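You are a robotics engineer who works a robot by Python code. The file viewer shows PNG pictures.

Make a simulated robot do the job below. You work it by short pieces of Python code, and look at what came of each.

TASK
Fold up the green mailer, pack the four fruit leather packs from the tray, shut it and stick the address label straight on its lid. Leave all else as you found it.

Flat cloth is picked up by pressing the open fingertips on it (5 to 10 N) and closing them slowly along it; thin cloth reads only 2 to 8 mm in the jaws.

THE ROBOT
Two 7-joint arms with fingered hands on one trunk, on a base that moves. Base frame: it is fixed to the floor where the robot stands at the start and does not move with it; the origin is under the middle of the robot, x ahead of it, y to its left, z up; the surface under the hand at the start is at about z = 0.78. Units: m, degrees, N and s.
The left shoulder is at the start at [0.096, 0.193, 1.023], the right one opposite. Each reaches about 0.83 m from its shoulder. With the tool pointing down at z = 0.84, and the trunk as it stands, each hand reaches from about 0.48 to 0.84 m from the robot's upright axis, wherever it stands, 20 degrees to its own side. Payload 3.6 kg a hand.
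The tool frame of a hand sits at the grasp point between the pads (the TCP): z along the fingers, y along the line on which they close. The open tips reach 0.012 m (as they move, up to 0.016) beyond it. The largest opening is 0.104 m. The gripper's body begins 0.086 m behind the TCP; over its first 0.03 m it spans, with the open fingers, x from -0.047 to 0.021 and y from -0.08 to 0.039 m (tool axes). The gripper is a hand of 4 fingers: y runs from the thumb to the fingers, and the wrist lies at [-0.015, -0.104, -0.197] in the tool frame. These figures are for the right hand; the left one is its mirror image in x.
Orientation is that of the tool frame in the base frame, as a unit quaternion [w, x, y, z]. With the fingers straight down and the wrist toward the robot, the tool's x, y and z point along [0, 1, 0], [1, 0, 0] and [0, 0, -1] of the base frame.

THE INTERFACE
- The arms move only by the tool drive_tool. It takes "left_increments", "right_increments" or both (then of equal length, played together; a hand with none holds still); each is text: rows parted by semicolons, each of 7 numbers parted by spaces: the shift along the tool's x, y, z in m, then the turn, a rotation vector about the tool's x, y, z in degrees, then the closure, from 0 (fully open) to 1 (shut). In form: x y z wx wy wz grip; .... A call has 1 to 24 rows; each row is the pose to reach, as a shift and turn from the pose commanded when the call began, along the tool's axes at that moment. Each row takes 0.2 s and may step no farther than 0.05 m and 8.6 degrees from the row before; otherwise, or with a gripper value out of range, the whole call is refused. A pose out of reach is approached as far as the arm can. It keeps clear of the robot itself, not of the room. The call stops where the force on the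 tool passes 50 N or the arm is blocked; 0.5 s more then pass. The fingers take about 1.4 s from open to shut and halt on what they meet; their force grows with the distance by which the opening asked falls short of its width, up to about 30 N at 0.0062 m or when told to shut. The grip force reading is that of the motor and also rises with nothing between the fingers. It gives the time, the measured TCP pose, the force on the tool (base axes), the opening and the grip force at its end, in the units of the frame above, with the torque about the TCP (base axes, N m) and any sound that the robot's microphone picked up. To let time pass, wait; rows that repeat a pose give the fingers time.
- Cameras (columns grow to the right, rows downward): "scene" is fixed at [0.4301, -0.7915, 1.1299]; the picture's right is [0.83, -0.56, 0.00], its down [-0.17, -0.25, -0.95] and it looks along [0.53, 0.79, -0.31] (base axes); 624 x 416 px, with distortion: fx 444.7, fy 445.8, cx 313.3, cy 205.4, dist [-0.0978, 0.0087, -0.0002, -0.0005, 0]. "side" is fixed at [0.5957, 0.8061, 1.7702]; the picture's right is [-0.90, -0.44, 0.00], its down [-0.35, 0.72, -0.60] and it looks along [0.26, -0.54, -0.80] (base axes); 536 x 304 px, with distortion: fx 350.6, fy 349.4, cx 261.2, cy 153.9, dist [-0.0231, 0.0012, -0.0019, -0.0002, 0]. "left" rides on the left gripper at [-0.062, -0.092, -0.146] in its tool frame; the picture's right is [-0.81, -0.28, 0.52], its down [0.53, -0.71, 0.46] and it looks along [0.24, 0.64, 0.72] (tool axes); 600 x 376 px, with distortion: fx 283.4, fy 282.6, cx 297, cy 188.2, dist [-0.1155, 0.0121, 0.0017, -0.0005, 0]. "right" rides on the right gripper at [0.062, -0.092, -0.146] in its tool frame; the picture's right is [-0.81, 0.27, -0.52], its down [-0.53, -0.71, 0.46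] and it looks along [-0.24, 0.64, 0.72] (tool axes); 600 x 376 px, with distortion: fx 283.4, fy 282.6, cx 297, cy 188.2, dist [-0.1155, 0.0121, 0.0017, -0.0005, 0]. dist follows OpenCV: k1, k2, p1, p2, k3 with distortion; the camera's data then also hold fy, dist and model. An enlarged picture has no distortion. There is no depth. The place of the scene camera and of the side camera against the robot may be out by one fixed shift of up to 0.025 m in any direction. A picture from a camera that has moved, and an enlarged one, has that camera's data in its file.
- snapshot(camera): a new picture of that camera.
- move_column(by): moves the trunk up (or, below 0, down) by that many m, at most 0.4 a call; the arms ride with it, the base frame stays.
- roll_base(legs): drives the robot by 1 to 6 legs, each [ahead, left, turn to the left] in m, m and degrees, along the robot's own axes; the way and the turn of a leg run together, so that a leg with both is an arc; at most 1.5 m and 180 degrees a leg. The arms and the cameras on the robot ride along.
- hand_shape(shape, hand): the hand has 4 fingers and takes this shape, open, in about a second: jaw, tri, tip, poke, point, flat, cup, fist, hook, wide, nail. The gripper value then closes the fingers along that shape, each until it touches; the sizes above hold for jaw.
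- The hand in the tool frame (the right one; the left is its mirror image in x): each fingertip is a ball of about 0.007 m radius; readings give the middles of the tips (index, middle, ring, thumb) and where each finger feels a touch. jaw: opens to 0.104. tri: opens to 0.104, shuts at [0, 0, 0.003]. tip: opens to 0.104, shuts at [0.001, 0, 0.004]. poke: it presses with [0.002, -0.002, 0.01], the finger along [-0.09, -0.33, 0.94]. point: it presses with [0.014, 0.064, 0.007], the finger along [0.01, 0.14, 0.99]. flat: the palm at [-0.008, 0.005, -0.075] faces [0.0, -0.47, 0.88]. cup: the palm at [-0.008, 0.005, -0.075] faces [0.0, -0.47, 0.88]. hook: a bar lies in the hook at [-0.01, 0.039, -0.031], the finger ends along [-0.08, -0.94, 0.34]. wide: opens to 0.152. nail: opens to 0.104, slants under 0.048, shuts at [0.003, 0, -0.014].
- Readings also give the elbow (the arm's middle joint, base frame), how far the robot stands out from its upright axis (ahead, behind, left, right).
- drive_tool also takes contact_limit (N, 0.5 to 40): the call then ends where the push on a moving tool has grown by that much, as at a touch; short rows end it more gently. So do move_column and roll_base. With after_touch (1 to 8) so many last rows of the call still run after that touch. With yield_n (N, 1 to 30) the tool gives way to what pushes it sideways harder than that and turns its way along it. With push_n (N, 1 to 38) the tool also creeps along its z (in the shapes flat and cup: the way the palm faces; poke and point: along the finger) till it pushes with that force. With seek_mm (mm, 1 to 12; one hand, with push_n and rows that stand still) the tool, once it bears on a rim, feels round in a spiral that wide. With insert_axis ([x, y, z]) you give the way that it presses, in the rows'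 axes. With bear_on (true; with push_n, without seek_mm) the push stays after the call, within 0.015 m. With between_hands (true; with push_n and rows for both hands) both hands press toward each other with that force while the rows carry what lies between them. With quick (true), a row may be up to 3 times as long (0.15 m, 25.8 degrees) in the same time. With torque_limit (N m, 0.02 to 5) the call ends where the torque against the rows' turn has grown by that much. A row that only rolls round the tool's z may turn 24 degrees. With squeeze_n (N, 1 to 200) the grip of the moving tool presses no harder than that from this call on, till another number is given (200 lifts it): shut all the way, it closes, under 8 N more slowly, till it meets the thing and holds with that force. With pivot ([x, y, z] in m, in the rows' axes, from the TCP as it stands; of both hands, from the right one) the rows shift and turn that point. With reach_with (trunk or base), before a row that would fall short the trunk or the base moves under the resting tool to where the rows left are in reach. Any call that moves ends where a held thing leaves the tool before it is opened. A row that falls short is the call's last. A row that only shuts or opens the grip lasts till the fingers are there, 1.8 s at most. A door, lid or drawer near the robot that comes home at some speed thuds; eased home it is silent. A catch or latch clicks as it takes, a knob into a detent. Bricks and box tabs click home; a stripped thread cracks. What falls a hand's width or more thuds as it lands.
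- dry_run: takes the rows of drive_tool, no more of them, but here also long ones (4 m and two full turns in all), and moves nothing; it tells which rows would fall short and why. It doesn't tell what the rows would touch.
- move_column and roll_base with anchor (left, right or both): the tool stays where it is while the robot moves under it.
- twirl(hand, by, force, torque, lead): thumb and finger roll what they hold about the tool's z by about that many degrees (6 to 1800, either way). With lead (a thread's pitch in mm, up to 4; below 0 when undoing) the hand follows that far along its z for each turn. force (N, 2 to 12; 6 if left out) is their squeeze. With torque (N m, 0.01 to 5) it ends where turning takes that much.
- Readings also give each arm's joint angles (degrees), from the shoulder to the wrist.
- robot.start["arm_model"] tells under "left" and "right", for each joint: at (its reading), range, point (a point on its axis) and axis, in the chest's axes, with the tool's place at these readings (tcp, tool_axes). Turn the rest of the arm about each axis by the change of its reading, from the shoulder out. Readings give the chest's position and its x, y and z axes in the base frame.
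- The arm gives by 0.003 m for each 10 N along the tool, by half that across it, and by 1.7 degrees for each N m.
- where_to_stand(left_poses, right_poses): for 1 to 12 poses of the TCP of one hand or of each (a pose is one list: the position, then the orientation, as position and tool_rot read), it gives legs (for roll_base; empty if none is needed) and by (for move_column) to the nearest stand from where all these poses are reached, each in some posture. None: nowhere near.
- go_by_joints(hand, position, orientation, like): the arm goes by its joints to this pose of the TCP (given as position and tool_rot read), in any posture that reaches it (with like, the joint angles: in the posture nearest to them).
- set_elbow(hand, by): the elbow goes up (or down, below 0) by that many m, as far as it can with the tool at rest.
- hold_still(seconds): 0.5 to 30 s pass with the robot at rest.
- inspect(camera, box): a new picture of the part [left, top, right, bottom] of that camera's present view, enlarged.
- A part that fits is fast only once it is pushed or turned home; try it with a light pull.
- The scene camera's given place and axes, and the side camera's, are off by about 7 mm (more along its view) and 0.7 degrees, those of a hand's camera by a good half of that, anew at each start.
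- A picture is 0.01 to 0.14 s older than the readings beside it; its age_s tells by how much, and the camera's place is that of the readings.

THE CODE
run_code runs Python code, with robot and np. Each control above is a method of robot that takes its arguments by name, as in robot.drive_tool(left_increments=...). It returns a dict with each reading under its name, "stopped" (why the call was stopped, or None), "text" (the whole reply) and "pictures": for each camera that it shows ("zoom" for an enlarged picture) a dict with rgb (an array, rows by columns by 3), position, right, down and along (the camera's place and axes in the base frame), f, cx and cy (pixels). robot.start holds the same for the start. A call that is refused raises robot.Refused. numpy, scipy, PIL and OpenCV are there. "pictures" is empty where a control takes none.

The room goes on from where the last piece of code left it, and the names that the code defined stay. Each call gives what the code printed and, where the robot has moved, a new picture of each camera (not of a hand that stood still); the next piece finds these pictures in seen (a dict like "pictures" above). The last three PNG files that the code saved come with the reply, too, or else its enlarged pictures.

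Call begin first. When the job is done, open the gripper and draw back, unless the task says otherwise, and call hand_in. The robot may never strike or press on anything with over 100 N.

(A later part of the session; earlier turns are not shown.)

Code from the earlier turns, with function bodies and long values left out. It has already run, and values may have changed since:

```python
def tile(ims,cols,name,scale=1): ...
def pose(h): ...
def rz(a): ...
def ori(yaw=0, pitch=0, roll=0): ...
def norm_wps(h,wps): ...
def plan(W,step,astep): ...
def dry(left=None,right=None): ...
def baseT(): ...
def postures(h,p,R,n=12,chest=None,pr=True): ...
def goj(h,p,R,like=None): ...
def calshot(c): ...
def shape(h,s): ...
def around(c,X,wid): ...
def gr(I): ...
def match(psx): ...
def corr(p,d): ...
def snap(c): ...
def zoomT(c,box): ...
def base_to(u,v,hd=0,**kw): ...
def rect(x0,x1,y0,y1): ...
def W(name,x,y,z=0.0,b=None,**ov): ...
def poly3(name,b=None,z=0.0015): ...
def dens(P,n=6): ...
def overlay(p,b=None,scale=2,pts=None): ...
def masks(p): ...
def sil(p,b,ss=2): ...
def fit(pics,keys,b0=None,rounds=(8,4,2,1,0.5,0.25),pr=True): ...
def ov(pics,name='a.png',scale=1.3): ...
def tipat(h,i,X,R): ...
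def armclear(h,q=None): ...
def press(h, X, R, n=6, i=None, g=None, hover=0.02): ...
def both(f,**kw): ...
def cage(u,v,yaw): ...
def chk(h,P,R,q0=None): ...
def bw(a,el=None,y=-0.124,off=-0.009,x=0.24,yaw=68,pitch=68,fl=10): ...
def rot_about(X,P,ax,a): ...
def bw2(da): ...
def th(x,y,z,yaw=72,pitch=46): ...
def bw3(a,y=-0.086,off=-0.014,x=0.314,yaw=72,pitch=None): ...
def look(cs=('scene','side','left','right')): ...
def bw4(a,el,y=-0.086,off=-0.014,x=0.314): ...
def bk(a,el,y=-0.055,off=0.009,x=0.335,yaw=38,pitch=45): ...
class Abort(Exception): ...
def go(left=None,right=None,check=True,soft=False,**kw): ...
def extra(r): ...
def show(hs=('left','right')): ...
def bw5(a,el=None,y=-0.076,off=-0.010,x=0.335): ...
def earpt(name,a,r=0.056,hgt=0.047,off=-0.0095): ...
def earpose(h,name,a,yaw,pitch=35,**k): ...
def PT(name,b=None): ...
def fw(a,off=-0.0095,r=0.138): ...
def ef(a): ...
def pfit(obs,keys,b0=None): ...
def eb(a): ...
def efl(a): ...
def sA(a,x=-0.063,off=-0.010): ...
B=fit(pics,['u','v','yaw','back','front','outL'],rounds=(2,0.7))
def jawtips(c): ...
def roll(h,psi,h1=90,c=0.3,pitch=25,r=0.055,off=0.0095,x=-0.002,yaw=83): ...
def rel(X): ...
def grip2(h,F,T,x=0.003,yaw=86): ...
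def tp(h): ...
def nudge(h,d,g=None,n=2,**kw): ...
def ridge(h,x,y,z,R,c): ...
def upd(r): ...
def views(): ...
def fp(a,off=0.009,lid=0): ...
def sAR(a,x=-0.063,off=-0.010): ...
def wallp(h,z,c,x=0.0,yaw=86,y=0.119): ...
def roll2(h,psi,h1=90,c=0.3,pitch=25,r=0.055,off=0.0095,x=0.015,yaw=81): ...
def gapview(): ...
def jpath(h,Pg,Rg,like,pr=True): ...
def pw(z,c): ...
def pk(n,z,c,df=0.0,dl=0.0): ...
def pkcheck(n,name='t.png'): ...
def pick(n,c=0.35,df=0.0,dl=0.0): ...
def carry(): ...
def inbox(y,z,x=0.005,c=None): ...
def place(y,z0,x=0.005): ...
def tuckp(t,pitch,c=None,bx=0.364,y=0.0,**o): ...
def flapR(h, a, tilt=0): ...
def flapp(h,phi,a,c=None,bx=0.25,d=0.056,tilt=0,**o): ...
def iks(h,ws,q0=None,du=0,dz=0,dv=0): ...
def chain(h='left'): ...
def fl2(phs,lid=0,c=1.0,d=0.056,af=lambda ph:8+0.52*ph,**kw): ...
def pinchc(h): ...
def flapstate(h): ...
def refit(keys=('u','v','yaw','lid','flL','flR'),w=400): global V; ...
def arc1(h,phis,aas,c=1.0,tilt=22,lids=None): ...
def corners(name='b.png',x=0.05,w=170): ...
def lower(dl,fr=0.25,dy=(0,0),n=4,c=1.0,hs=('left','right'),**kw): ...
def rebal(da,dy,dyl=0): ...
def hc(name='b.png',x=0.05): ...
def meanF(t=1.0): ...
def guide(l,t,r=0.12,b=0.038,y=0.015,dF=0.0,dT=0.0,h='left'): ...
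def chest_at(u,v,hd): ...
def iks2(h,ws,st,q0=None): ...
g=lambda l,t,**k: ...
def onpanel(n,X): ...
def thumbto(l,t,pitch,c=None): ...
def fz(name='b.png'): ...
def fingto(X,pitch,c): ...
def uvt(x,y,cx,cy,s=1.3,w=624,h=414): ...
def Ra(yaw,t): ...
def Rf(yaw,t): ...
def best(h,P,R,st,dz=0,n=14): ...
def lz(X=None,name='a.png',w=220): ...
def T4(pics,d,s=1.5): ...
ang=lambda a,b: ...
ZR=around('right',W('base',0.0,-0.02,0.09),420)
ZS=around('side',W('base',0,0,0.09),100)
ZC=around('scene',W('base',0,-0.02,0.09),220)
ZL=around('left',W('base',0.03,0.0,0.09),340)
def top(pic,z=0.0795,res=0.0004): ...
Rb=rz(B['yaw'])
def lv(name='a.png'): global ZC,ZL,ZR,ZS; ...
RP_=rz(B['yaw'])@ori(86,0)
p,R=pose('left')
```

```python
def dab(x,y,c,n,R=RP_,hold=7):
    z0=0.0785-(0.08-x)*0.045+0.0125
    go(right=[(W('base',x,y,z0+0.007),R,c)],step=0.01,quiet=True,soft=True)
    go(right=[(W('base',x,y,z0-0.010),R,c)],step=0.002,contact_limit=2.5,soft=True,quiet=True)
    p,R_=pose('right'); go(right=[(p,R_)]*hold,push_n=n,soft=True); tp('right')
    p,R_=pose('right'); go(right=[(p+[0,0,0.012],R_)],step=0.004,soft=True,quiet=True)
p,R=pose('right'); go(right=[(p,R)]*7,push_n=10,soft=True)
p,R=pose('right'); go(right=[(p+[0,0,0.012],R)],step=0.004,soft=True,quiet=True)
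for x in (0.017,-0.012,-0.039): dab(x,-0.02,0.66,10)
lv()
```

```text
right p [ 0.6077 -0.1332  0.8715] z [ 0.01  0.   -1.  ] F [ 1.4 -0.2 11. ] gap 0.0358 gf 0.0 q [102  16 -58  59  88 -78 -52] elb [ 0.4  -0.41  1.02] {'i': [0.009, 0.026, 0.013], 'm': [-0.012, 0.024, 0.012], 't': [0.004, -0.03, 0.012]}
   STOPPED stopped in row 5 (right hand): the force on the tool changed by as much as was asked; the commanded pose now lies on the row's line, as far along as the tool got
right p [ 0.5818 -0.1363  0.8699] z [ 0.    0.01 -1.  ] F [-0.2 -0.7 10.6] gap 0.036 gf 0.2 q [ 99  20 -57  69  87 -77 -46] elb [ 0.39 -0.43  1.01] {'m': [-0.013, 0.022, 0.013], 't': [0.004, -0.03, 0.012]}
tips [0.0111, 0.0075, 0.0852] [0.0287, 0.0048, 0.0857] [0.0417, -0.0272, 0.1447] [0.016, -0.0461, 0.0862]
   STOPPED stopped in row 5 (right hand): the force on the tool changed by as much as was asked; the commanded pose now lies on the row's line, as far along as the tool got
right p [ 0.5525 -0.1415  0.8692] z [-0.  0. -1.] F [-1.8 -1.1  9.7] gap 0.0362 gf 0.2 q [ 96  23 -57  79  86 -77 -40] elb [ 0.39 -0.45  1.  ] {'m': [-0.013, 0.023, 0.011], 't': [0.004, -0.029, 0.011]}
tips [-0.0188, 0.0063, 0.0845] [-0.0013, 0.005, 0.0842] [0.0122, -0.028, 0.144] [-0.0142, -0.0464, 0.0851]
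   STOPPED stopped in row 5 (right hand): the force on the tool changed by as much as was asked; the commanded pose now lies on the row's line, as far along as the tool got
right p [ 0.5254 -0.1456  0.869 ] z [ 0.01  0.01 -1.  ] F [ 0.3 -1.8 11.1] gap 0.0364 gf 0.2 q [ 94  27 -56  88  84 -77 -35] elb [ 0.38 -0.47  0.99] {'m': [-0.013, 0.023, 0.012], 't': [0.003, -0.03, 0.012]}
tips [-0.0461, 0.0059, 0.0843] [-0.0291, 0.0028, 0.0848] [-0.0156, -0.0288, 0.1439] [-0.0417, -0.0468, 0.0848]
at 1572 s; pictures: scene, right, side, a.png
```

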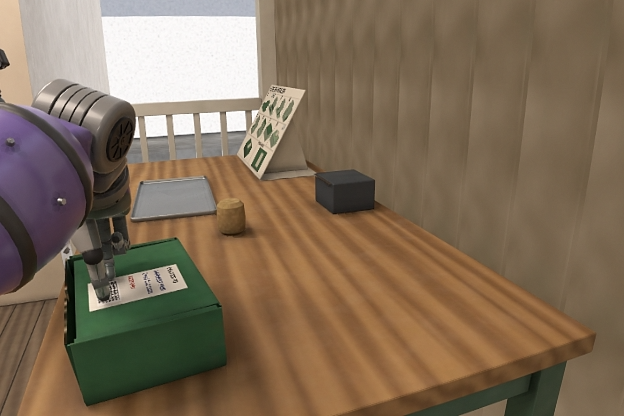

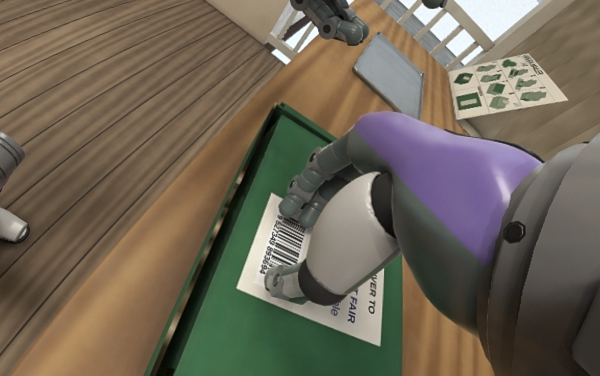

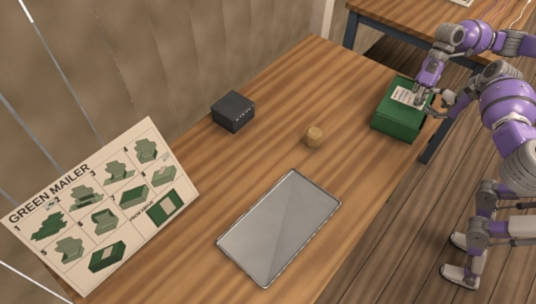

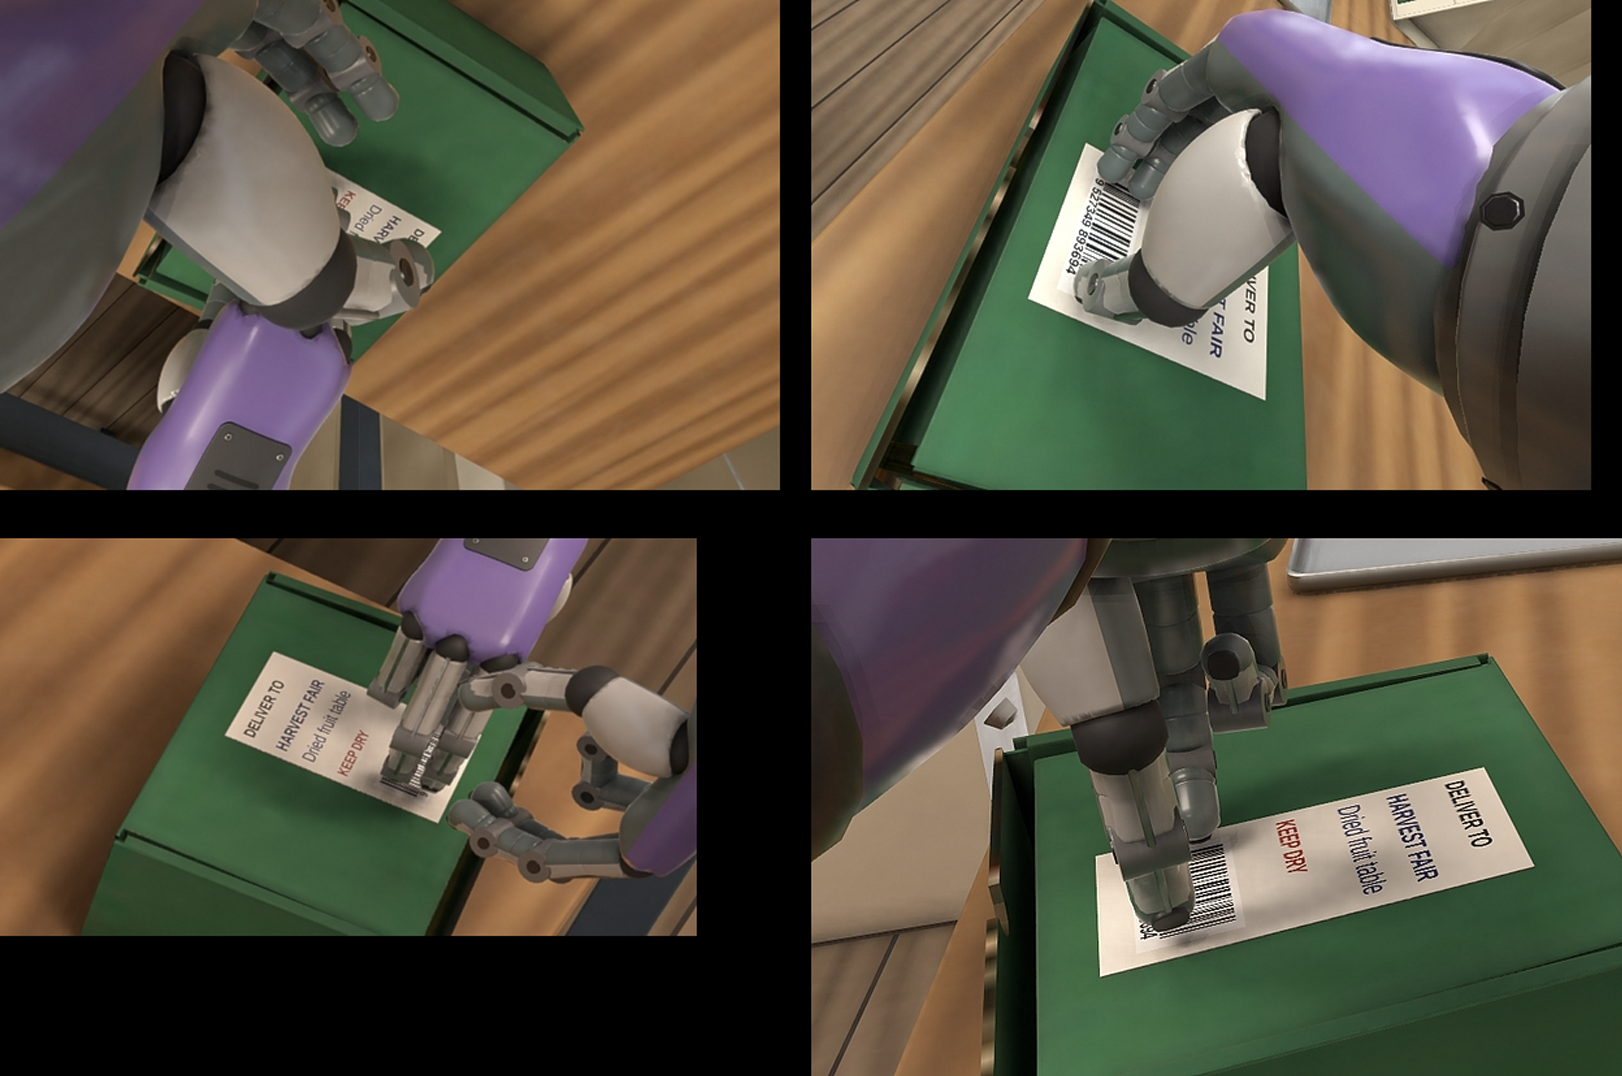

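```python
dab(-0.047,-0.0195,0.58,10)
for x in (-0.042,-0.014,0.002,0.016,0.044): dab(x,-0.02,0.93,10)
dab(0.051,-0.0195,0.58,10)
p,R=pose('right'); go(right=[(p+Rb@[-0.02,-0.03,0.10],R,0.6)],step=0.015,soft=True)
lv('b.png'); tile([top(p,z=0.0785) for p in (ZR,ZS)],2,'a.png',1.25)
```

```text
STOPPED stopped in row 6 (right hand): the force on the tool changed by as much as was asked; the commanded pose now lies on the row's line, as far along as the tool got
right p [ 0.5175 -0.1458  0.8684] z [ 0.  0. -1.] F [-1.  -0.6 10.4] gap 0.0441 gf 0.0 q [ 93  27 -56  91  84 -77 -34] elb [ 0.37 -0.48  0.99] {'m': [-0.014, 0.027, 0.012], 't': [0.004, -0.034, 0.012]}
tips [-0.0545, 0.0106, 0.0842] [-0.0365, 0.0076, 0.0844] [-0.0233, -0.0278, 0.1432] [-0.0492, -0.0498, 0.0842]
   STOPPED stopped in row 5 (right hand): the force on the tool changed by as much as was asked; the commanded pose now lies on the row's line, as far along as the tool got
right p [ 0.5225 -0.1442  0.8681] z [ 0.  0. -1.] F [-0.7 -0.6 11. ] gap 0.0059 gf 0.1 q [ 93  26 -56  89  84 -77 -35] elb [ 0.37 -0.47  0.99] {'m': [-0.013, 0.009, 0.012], 't': [0.003, -0.013, 0.012]}
tips [-0.0497, -0.0074, 0.0838] [-0.0325, -0.0079, 0.0831] [-0.0182, -0.0268, 0.143] [-0.0422, -0.0297, 0.0849]
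   STOPPED stopped in row 6 (right hand): the force on the tool changed by as much as was asked; the commanded pose now lies on the row's line, as far along as the tool got
right p [ 0.5512 -0.1401  0.8695] z [ 0.01  0.   -1.  ] F [-1.2 -1.2 12.1] gap 0.0069 gf 0.0 q [ 95  23 -55  80  84 -78 -40] elb [ 0.38 -0.45  1.  ] {'m': [-0.012, 0.008, 0.012], 't': [0.003, -0.015, 0.011]}
tips [-0.0215, -0.0067, 0.0847] [-0.003, -0.009, 0.0843] [0.0106, -0.0265, 0.1445] [-0.0145, -0.0302, 0.0864]
   STOPPED stopped in row 5 (right hand): the force on the tool changed by as much as was asked; the commanded pose now lies on the row's line, as far along as the tool got
right p [ 0.5676 -0.1396  0.87  ] z [ 0.01  0.   -1.  ] F [ 1.  -1.5 11. ] gap 0.0074 gf 0.2 q [ 97  21 -55  75  84 -79 -43] elb [ 0.39 -0.44  1.  ] {'i': [0.005, 0.012, 0.012], 'm': [-0.013, 0.008, 0.012], 't': [0.004, -0.015, 0.012]}
tips [-0.0051, -0.0084, 0.0852] [0.013, -0.0105, 0.0854] [0.027, -0.0283, 0.1449] [0.0019, -0.0319, 0.0869]
   STOPPED stopped in row 5 (right hand): the force on the tool changed by as much as was asked; the commanded pose now lies on the row's line, as far along as the tool got
right p [ 0.5794 -0.1381  0.8709] z [-0.  0. -1.] F [-1.5 -1.3 10.8] gap 0.0063 gf 0.2 q [ 98  19 -54  69  85 -80 -46] elb [ 0.39 -0.43  1.  ] {'m': [-0.013, 0.008, 0.012], 't': [0.003, -0.015, 0.011]}
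tips [0.0067, -0.0085, 0.0861] [0.0248, -0.0113, 0.086] [0.0392, -0.0285, 0.1457] [0.0143, -0.0325, 0.0874]
   STOPPED stopped in row 6 (right hand): the force on the tool changed by as much as was asked; the commanded pose now lies on the row's line, as far along as the tool got
right p [ 0.6088 -0.1354  0.871 ] z [ 0.   -0.01 -1.  ] F [-0.1 -1.5 10.3] gap 0.0078 gf 0.1 q [101  14 -54  58  85 -80 -52] elb [ 0.4  -0.4   1.02] {'i': [0.004, 0.013, 0.012], 'm': [-0.011, 0.01, 0.012], 't': [0.003, -0.015, 0.012]}
tips [0.0368, -0.0107, 0.0867] [0.0542, -0.0113, 0.0862] [0.0685, -0.0293, 0.1459] [0.0433, -0.0329, 0.0872]
   STOPPED stopped in row 7 (right hand): the force on the tool changed by as much as was asked; the commanded pose now lies on the row's line, as far along as the tool got
right p [ 0.6158 -0.1317  0.8718] z [-0.  0. -1.] F [-0.1 -1.4 10.4] gap 0.0429 gf 0.1 q [102  13 -53  54  85 -80 -54] elb [ 0.4  -0.39  1.03] {'m': [-0.013, 0.027, 0.011], 't': [0.004, -0.034, 0.012]}
tips [0.0458, 0.0113, 0.0877] [0.0626, 0.01, 0.087] [0.0762, -0.0271, 0.1466] [0.0501, -0.0488, 0.0881]
right p [ 0.5987 -0.1642  0.9794] z [-0.  0. -1.] F [-0.6 -0.6  0.2] gap 0.0431 gf 0.0 q [108  18 -48  64  88 -91 -45] elb [ 0.41 -0.43  1.06]
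at 1611 s; pictures: scene, right, side, b.png, a.png
```

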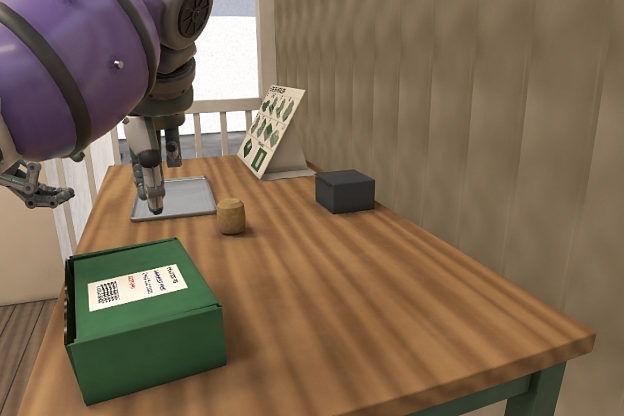

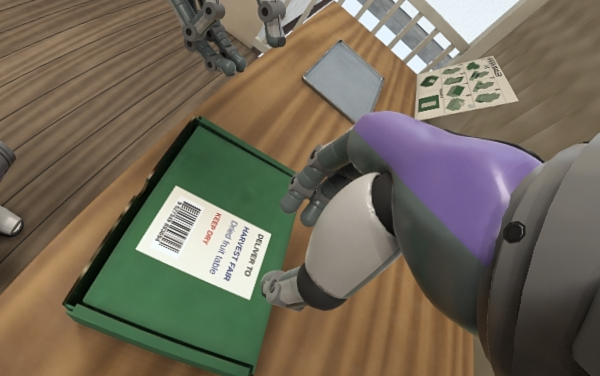

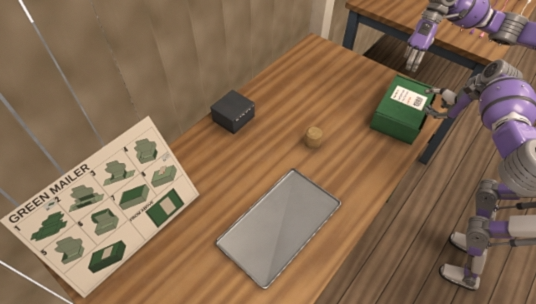

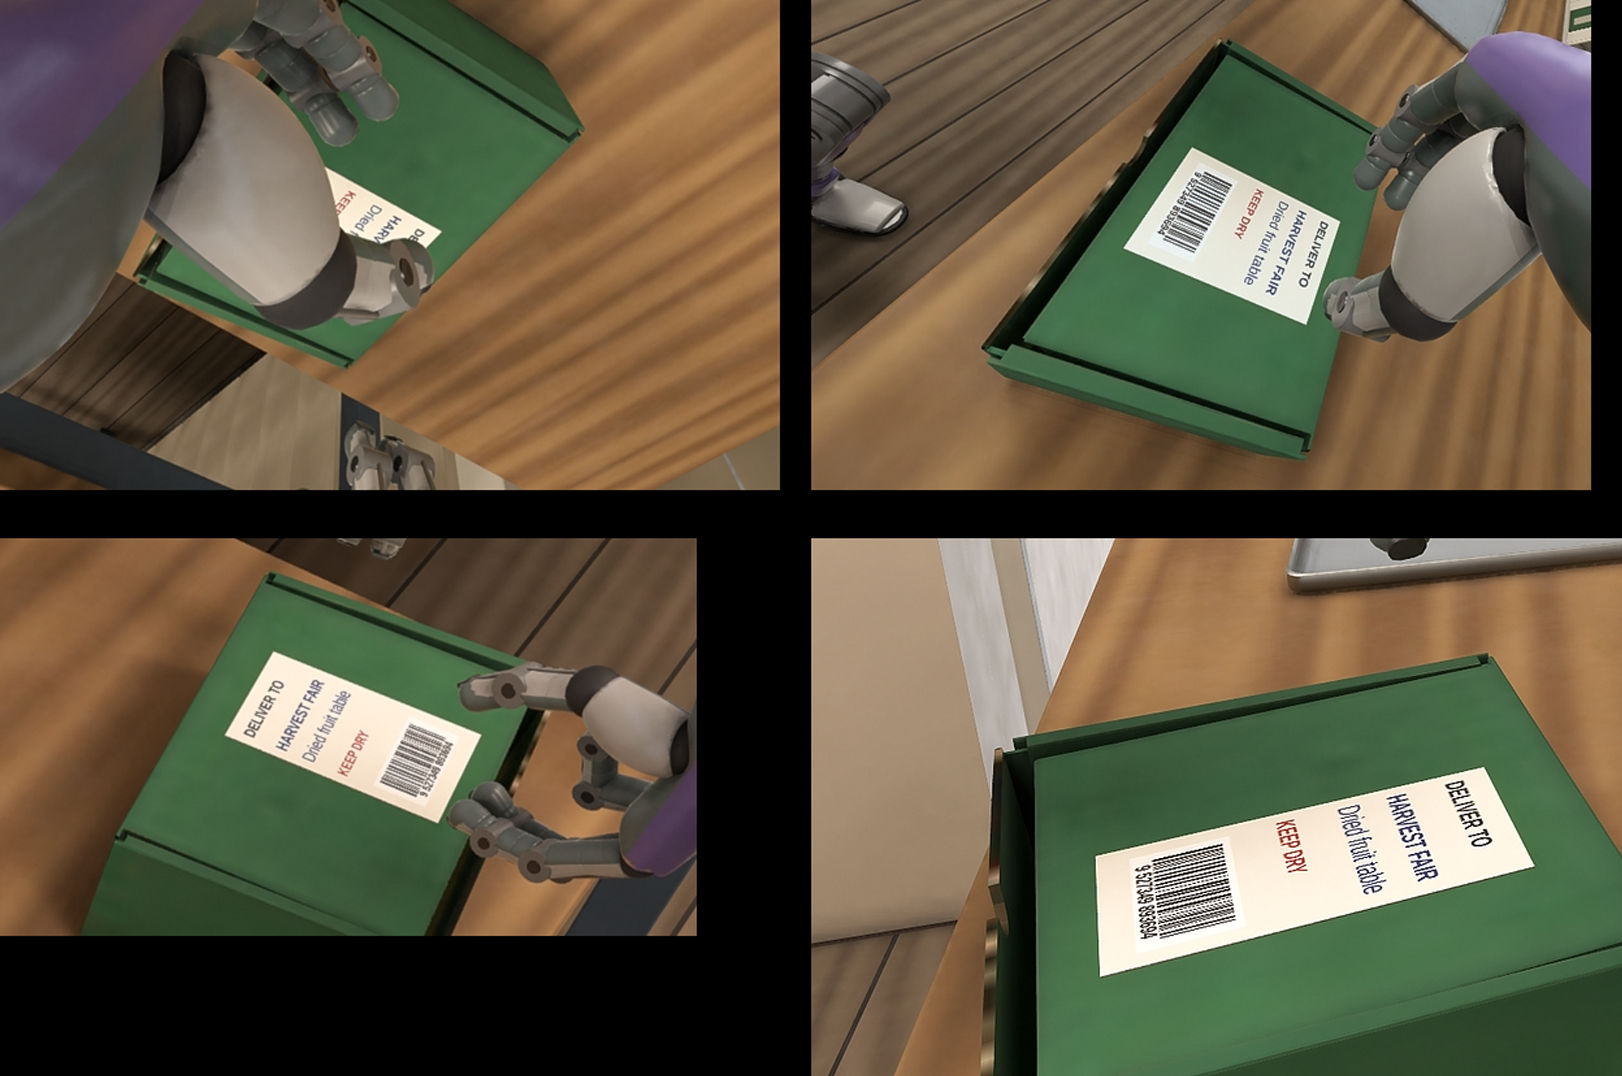

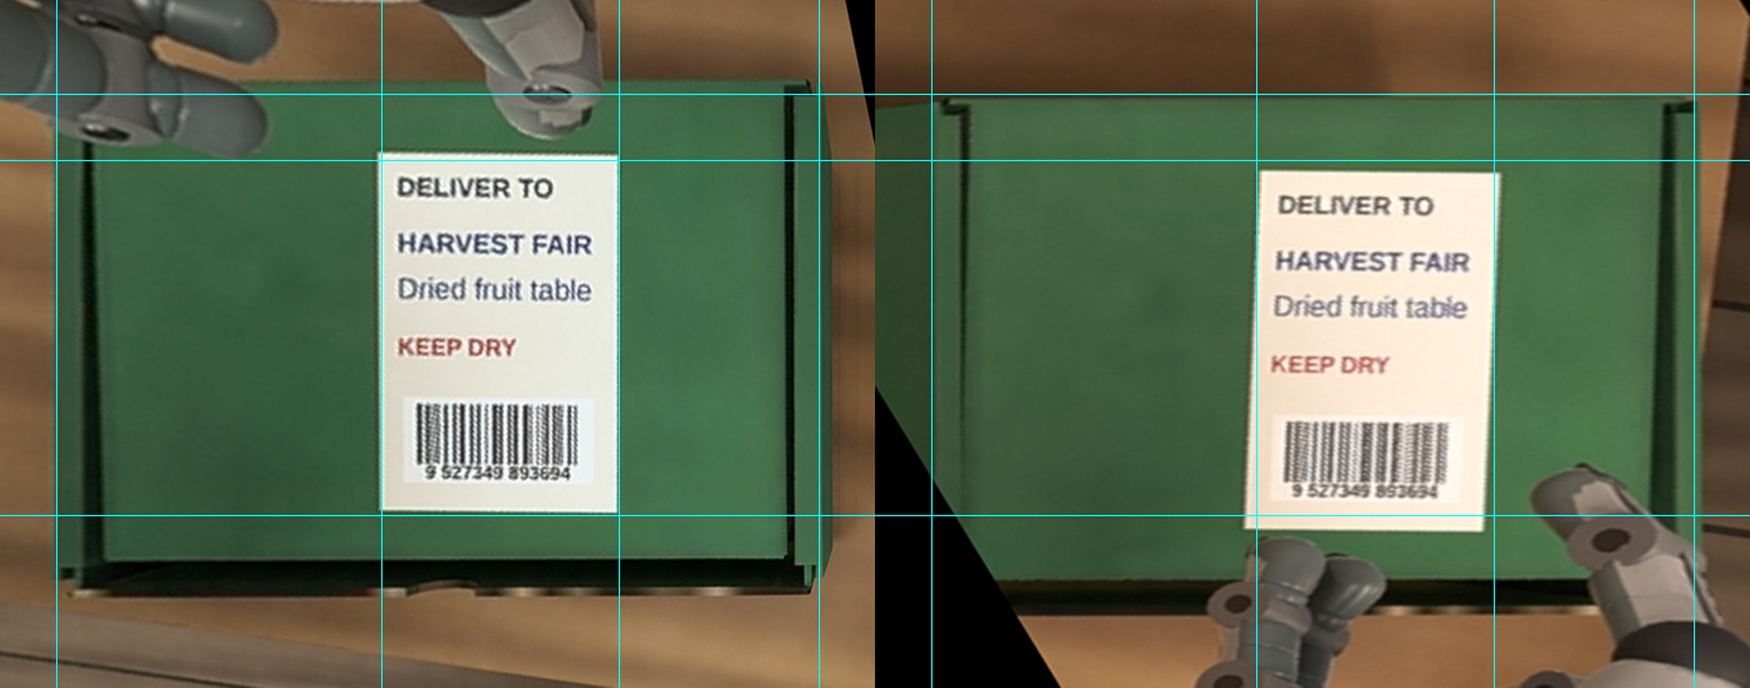

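```python
zA=around('scene',W('base',0,-0.02,0.06),220)
go(right=[(W('base',0.0,-0.02,0.097),RP_,0.8)],step=0.015,quiet=True,soft=True)
go(right=[(W('base',0.0,-0.02,0.08),RP_,0.8)],step=0.002,contact_limit=2,soft=True,quiet=True)
p,R=pose('right'); go(right=[(p,R)]*3,push_n=3,soft=True,quiet=True)
p,R=pose('right'); go(right=[(p+Rb@[0.007,0,0],R)],step=0.001,push_n=3,soft=True)
p,R=pose('right'); go(right=[(p+[0,0,0.012],R)],step=0.004,soft=True,quiet=True); go(right=[(p+Rb@[-0.02,-0.16,0.12],rz(-20)@R,0.6)],step=0.015,soft=True)
zB=around('scene',W('base',0,-0.02,0.06),220)
tile([zA,zB,around('scene',W('base',-0.07,-0.12,0.04),110),around('side',W('base',-0.07,0.12,0.04),60)],2,'a.png',1.4)
```

```text
STOPPED stopped in row 5 (right hand): the force on the tool changed by as much as was asked; the commanded pose now lies on the row's line, as far along as the tool got
right p [ 0.5716 -0.1383  0.8699] z [ 0.  0. -1.] F [-0.7  0.4  4.5] gap 0.0215 gf 0.1 q [ 96  20 -52  73  83 -80 -44] elb [ 0.39 -0.44  1.  ] {'m': [-0.013, 0.014, 0.012]}
right p [ 0.5738 -0.2997  0.99  ] z [ 0.  0. -1.] F [-0.  -0.3  0.2] gap 0.0409 gf 0.1 q [100  43 -41  90  89 -89 -26] elb [ 0.35 -0.55  1.04]
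at 1621 s; pictures: scene, right, side, a.png
```

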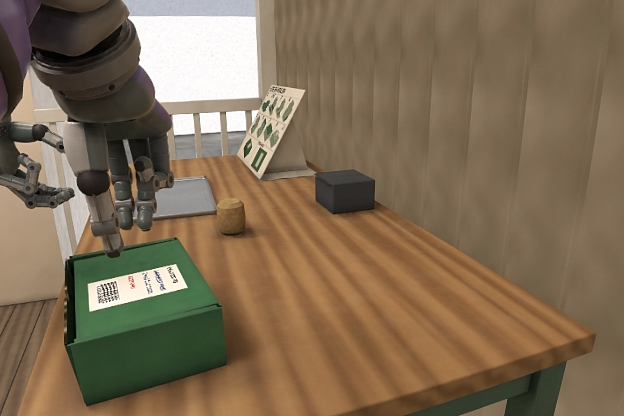

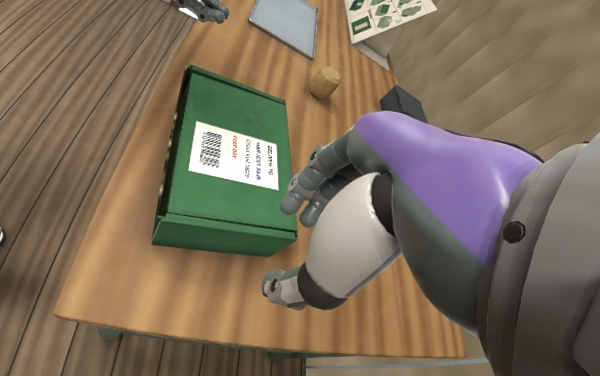

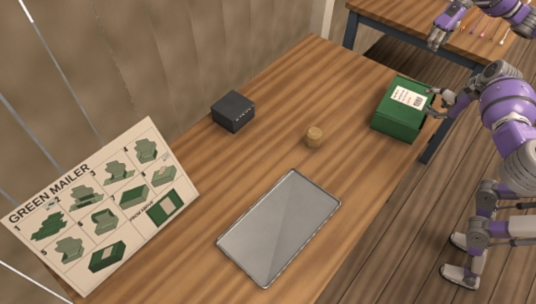

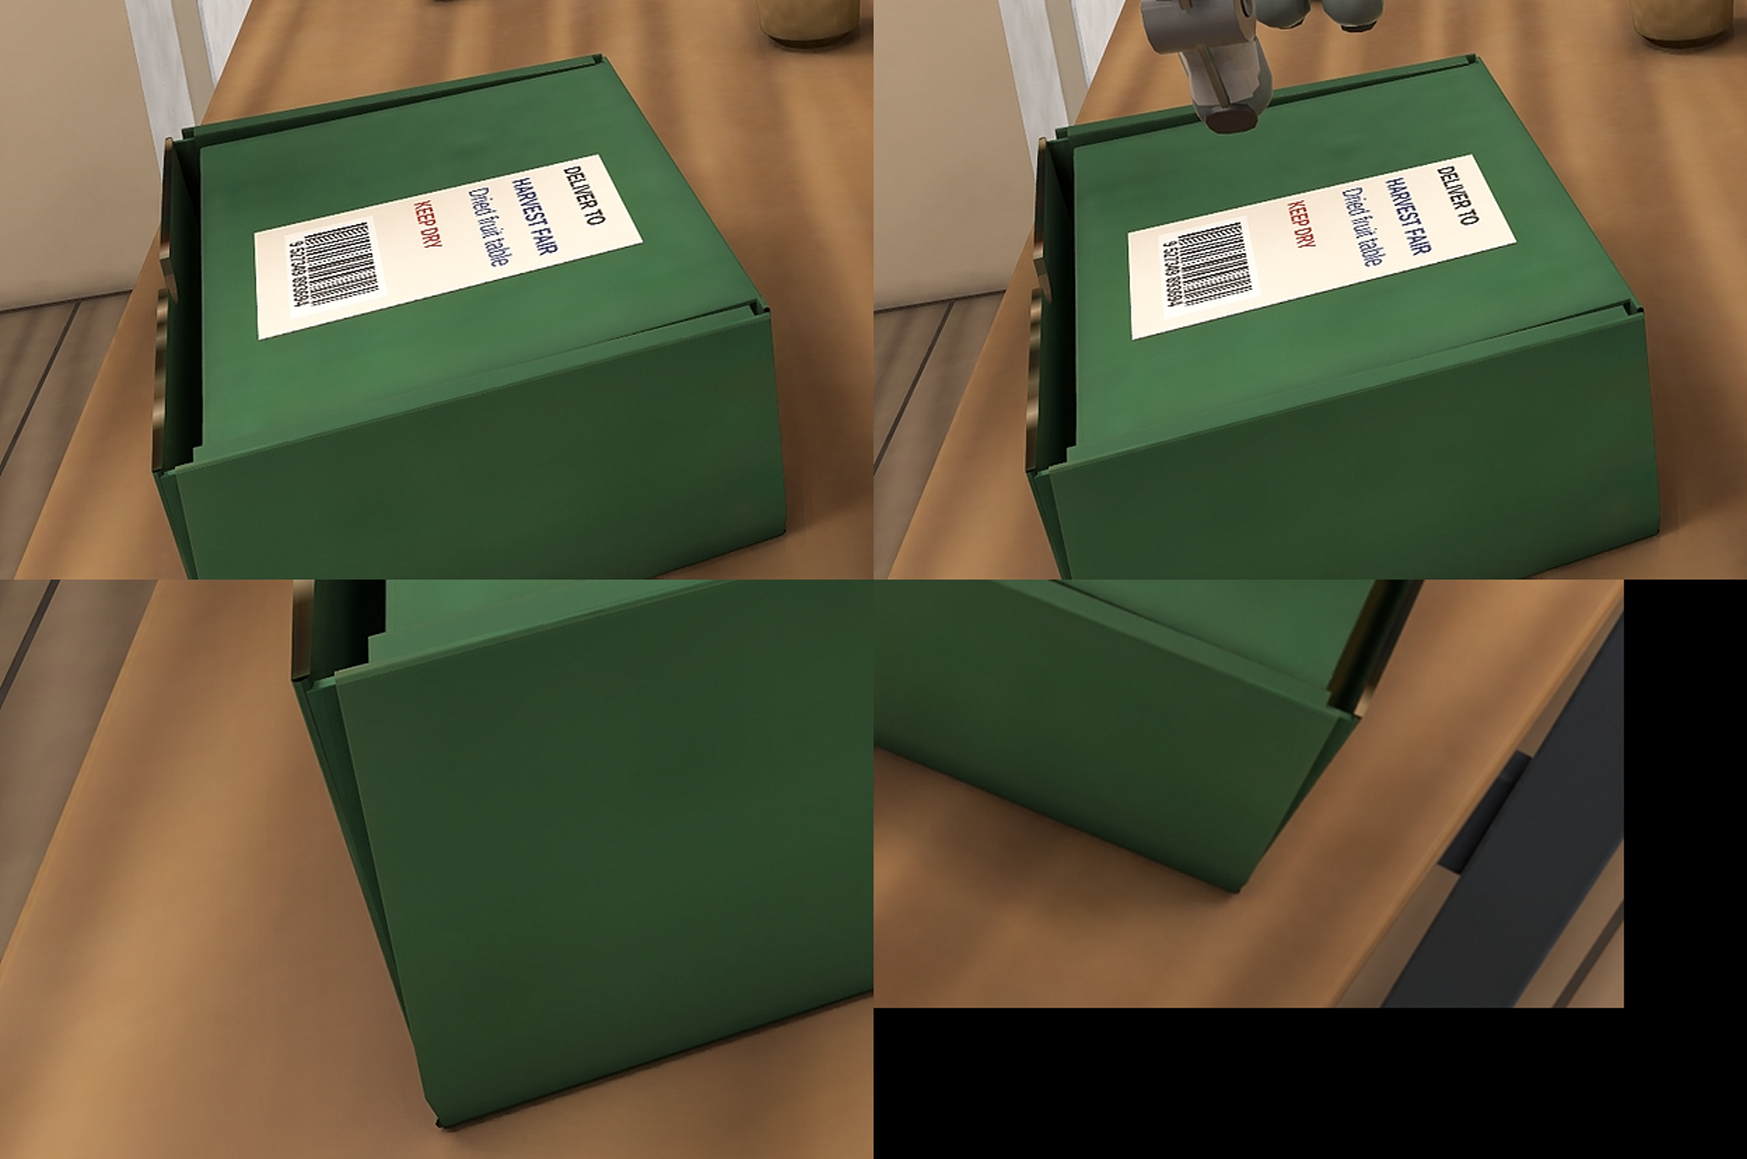

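```python
go(right=[(W('base',0.0,-0.03,0.16),RP_,0.8),(W('base',0.0,-0.02,0.097),RP_,0.8)],step=0.015,quiet=True,soft=True)
go(right=[(W('base',0.0,-0.02,0.08),RP_,0.8)],step=0.002,contact_limit=2,soft=True,quiet=True)
p,R=pose('right'); go(right=[(p,R)]*4,push_n=6,soft=True,quiet=True); tp('right')
for k in range(3):
    p,R=pose('right'); go(right=[(p+Rb@[0.005,0,0],R)],step=0.001,push_n=6,soft=True); tp('right')
p,R=pose('right'); go(right=[(p+[0,0,0.012],R)],step=0.004,soft=True,quiet=True); go(right=[(p+Rb@[-0.02,-0.03,0.11],R,0.6)],step=0.015,soft=True)
zB=around('scene',W('base',0,-0.02,0.06),220)
tile([zA,zB],2,'a.png',1.4)
```

```text
STOPPED stopped in row 6 (right hand): the force on the tool changed by as much as was asked; the commanded pose now lies on the row's line, as far along as the tool got
tips [-0.0082, -0.0018, 0.0853] [0.0098, -0.0042, 0.0861] [0.0239, -0.0281, 0.1448] [-0.002, -0.0362, 0.0868]
right p [ 0.5698 -0.1402  0.8708] z [-0.  0. -1.] F [-2.5 -0.6  6.2] gap 0.0205 gf 0.0 q [ 96  20 -52  74  83 -81 -44] elb [ 0.39 -0.43  1.  ] {'m': [-0.014, 0.016, 0.013], 't': [0.004, -0.024, 0.013]}
tips [-0.0017, -0.0024, 0.0849] [0.0152, -0.0029, 0.0865] [0.0294, -0.029, 0.1458] [0.0037, -0.0409, 0.087]
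right p [ 0.5735 -0.1389  0.8708] z [-0.  0. -1.] F [-2.2 -0.4  6. ] gap 0.02 gf 0.0 q [ 97  19 -52  72  83 -81 -45] elb [ 0.39 -0.43  1.  ] {'m': [-0.012, 0.015, 0.011], 't': [0.006, -0.022, 0.013]}
tips [0.0026, -0.0017, 0.0859] [0.0188, -0.0038, 0.0869] [0.0332, -0.0282, 0.1458] [0.0058, -0.0382, 0.0866]
right p [ 0.5794 -0.1379  0.8711] z [ 0.  0. -1.] F [-1.6 -0.1  7.3] gap 0.0208 gf 0.0 q [ 97  18 -52  70  83 -81 -46] elb [ 0.39 -0.43  1.  ] {'m': [-0.012, 0.014, 0.012], 't': [0.003, -0.021, 0.012]}
tips [0.0086, -0.0015, 0.0862] [0.0236, -0.0029, 0.0869] [0.0391, -0.028, 0.1461] [0.0129, -0.0368, 0.0877]
right p [ 0.5642 -0.1686  0.9827] z [ 0.  0. -1.] F [0.2 0.5 0.3] gap 0.0417 gf 0.0 q [105  22 -47  77  88 -92 -37] elb [ 0.4  -0.45  1.05]
at 1635 s; pictures: scene, right, side, a.png
```

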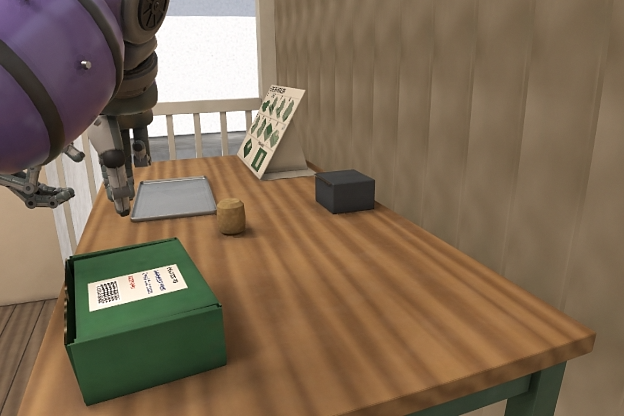

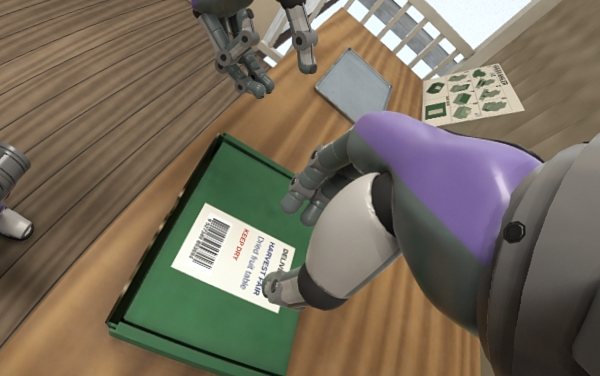

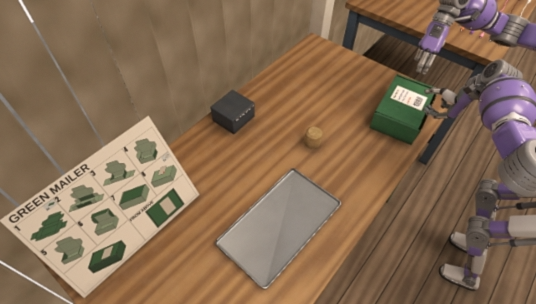

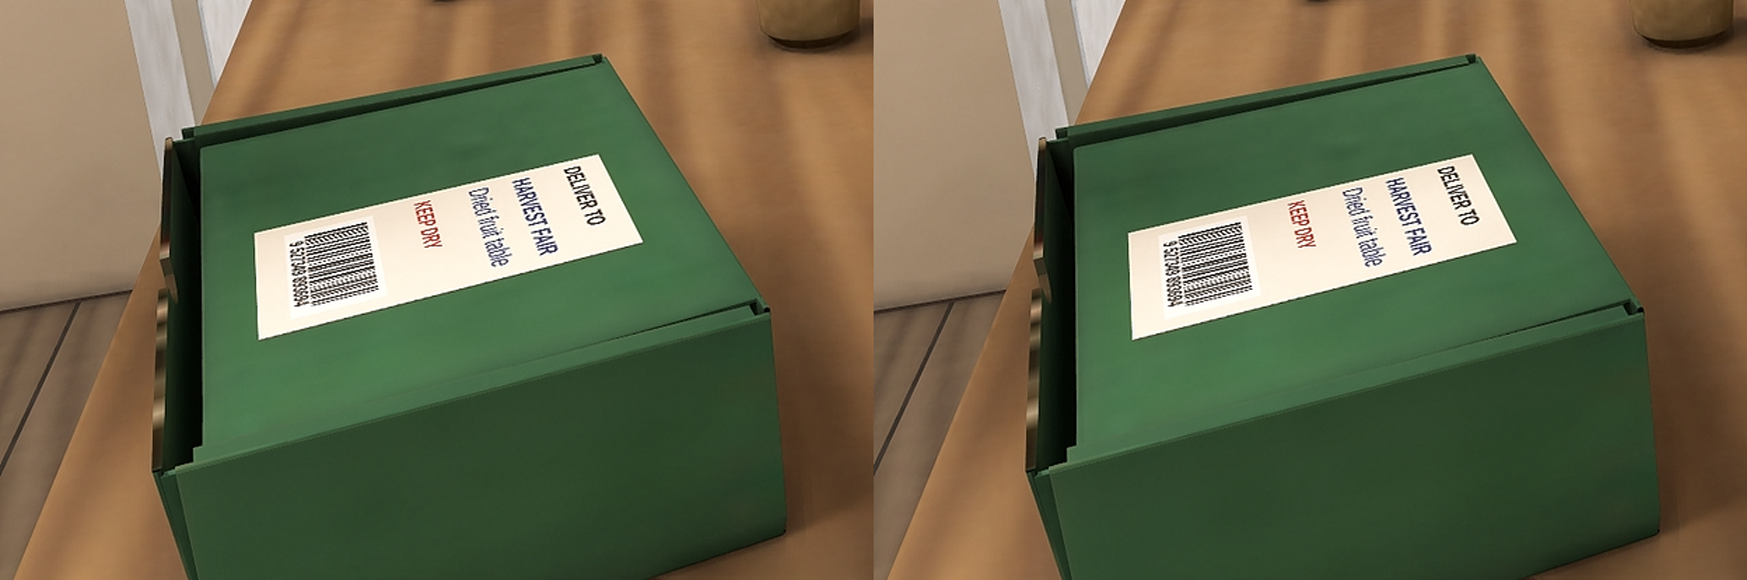

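```python
for c in (0.58,0.76,0.94):
    go(right=[(W('base',-0.043,-0.02,0.108),RP_,c),(W('base',-0.043,-0.02,0.094),RP_,c)],step=0.015,quiet=True,soft=True)
    go(right=[(W('base',-0.043,-0.02,0.078),RP_,c)],step=0.002,contact_limit=2.5,soft=True,quiet=True)
    p,R=pose('right'); go(right=[(p,R)]*4,push_n=10,soft=True,quiet=True)
    p,R=pose('right'); go(right=[(p+Rb@[0.09,0,0.0035],R)],step=0.004,push_n=10,soft=True); tp('right')
    p,R=pose('right'); go(right=[(p+[0,0,0.016],R)],step=0.004,soft=True,quiet=True)
p,R=pose('right'); go(right=[(p+Rb@[-0.02,-0.05,0.11],R,0.6)],step=0.015,soft=True)
zB=around('scene',W('base',0,-0.02,0.06),220)
tile([zA,zB],2,'a.png',1.4)
```

```text
STOPPED stopped in row 5 (right hand): the force on the tool changed by as much as was asked; the commanded pose now lies on the row's line, as far along as the tool got
right p [ 0.6095 -0.1319  0.8705] z [ 0.    0.01 -1.  ] F [-3.2 -0.6  7.7] gap 0.0439 gf 0.1 q [100  14 -51  57  83 -81 -53] elb [ 0.4  -0.4   1.02] {'m': [-0.012, 0.028, 0.012], 't': [0.002, -0.033, 0.012]}
tips [0.0401, 0.0118, 0.086] [0.0557, 0.01, 0.0869] [0.0696, -0.0265, 0.1455] [0.0462, -0.0473, 0.0869]
   STOPPED stopped in row 6 (right hand): the force on the tool changed by as much as was asked; the commanded pose now lies on the row's line, as far along as the tool got
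right p [ 0.6105 -0.131   0.8698] z [-0.    0.01 -1.  ] F [-3.2  0.4  7.8] gap 0.0267 gf 0.0 q [100  13 -49  56  82 -82 -53] elb [ 0.4  -0.4   1.01] {'i': [0.009, 0.021, 0.012], 'm': [-0.013, 0.018, 0.012], 't': [0.003, -0.023, 0.012]}
tips [0.0387, 0.0035, 0.0853] [0.0579, 0.0017, 0.0859] [0.0709, -0.0258, 0.1447] [0.0464, -0.0377, 0.0861]
   STOPPED stopped in row 6 (right hand): the force on the tool changed by as much as was asked; the commanded pose now lies on the row's line, as far along as the tool got
right p [ 0.6087 -0.133   0.8708] z [-0.  0. -1.] F [-4.  -1.2  9.4] gap 0.0065 gf 0.1 q [100  12 -48  56  80 -83 -54] elb [ 0.4  -0.39  1.01] {'m': [-0.013, 0.006, 0.011], 't': [0.003, -0.014, 0.012]}
tips [0.0367, -0.007, 0.0872] [0.0547, -0.01, 0.0856] [0.0699, -0.0281, 0.145] [0.044, -0.0302, 0.0874]
right p [ 0.5979 -0.1859  0.991 ] z [-0.  0. -1.] F [ 0.2 -0.1  0.2] gap 0.0416 gf 0.1 q [108  19 -42  66  85 -96 -45] elb [ 0.4  -0.43  1.06]
at 1671 s; pictures: scene, right, side, a.png
```

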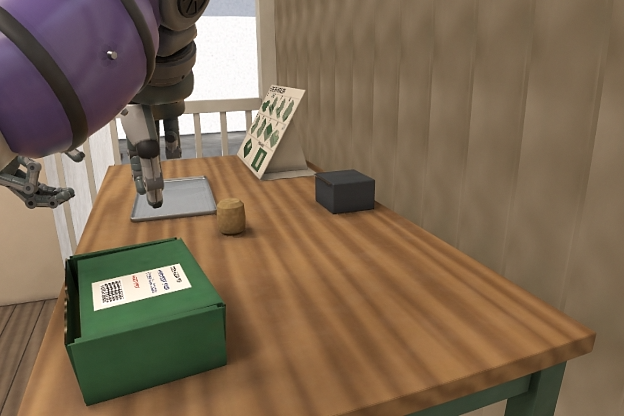

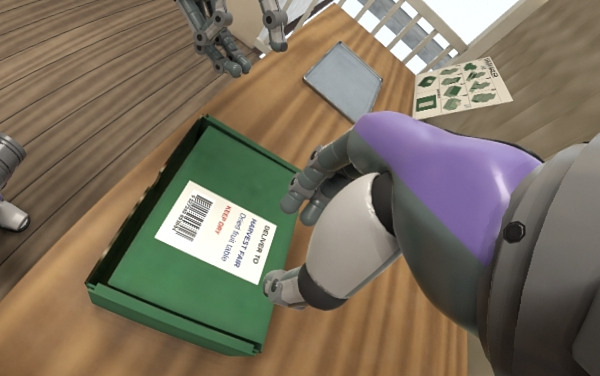

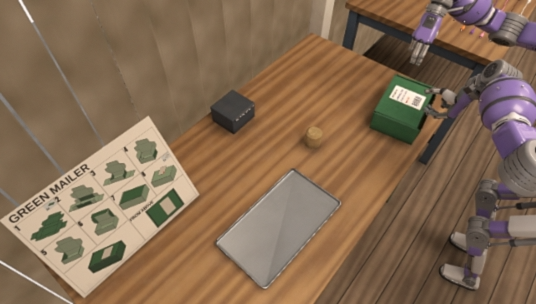

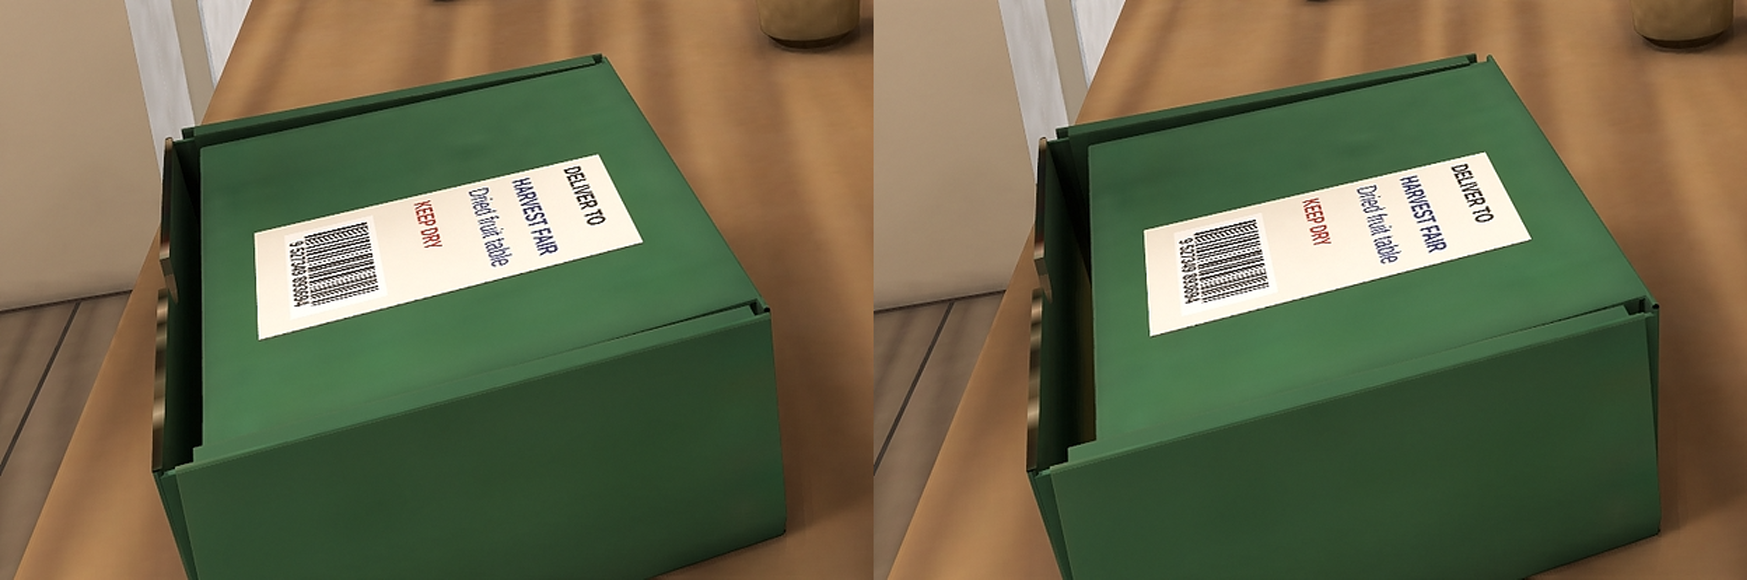

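```python
go(left=[(np.array([0.60,0.10,1.0]),ori(0,55)@rz(120),0.6),(np.array([0.57,0.10,1.0]),ori(0,45)@rz(60)),(np.array([0.53,0.05,0.98]),ori(0,45))],step=0.02,astep=6)
shape('right','jaw')
refit(('u','v','yaw','front','back'))
RH_=rz(B['yaw'])@ori(0,-12)
def rtip(x,y,z): return (W('base',x,y,z)-RH_@np.array([-0.011,0.059,0.004]),RH_,0.0)
RL_=rz(B['yaw'])@ori(0,58)
def ltip(x,y,z): return (W('base',x,y,z)-RL_@np.array([0,0.007,0.004]),RL_,1.0)
dry(right=[rtip(0.10,-0.03,0.16),rtip(0.10,-0.03,0.064)]); dry(left=[ltip(-0.12,0.05,0.14),ltip(-0.105,-0.03,0.066)])
iks('right',[rtip(0.10,-0.03,0.16),rtip(0.10,-0.03,0.064)]); iks('left',[ltip(-0.12,0.05,0.14),ltip(-0.105,-0.03,0.066)])
```

```text
Traceback (most recent call last):
  File "code239", line 1, in <module>
    go(left=[(np.array([0.60,0.10,1.0]),ori(0,55)@rz(120),0.6),(np.array([0.57,0.10,1.0]),ori(0,45)@rz(60)),(np.array([0.53,0.05,0.98]),ori(0,45))],step=0.02,astep=6)
    ~~^^^^^^^^^^^^^^^^^^^^^^^^^^^^^^^^^^^^^^^^^^^^^^^^^^^^^^^^^^^^^^^^^^^^^^^^^^^^^^^^^^^^^^^^^^^^^^^^^^^^^^^^^^^^^^^^^^^^^^^^^^^^^^^^^^^^^^^^^^^^^^^^^^^^^^^^^^^^^^^^
  File "code53", line 10, in go
    if 'every row is in reach' not in r['text']: raise Abort(r['text'][:600])
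                                                 ^^^^^^^^^^^^^^^^^^^^^^^^^^^^
Abort: left hand would fall short: row 3 (row 3: joint 3, 7 at its end (1 is at the shoulder); short by 0.016 m and 79.0 degrees; another posture of the arm reaches the last pose; with reach_with the robot looks for a place from which the rows are in reach)
left fingertips at the last pose, as now bent (base frame): [[0.547, -0.092, 0.997], [0.552, -0.074, 0.997], [0.491, -0.043, 1.014], [0.51, -0.073, 0.957]]
at 1671 s; pictures: scene, side
```

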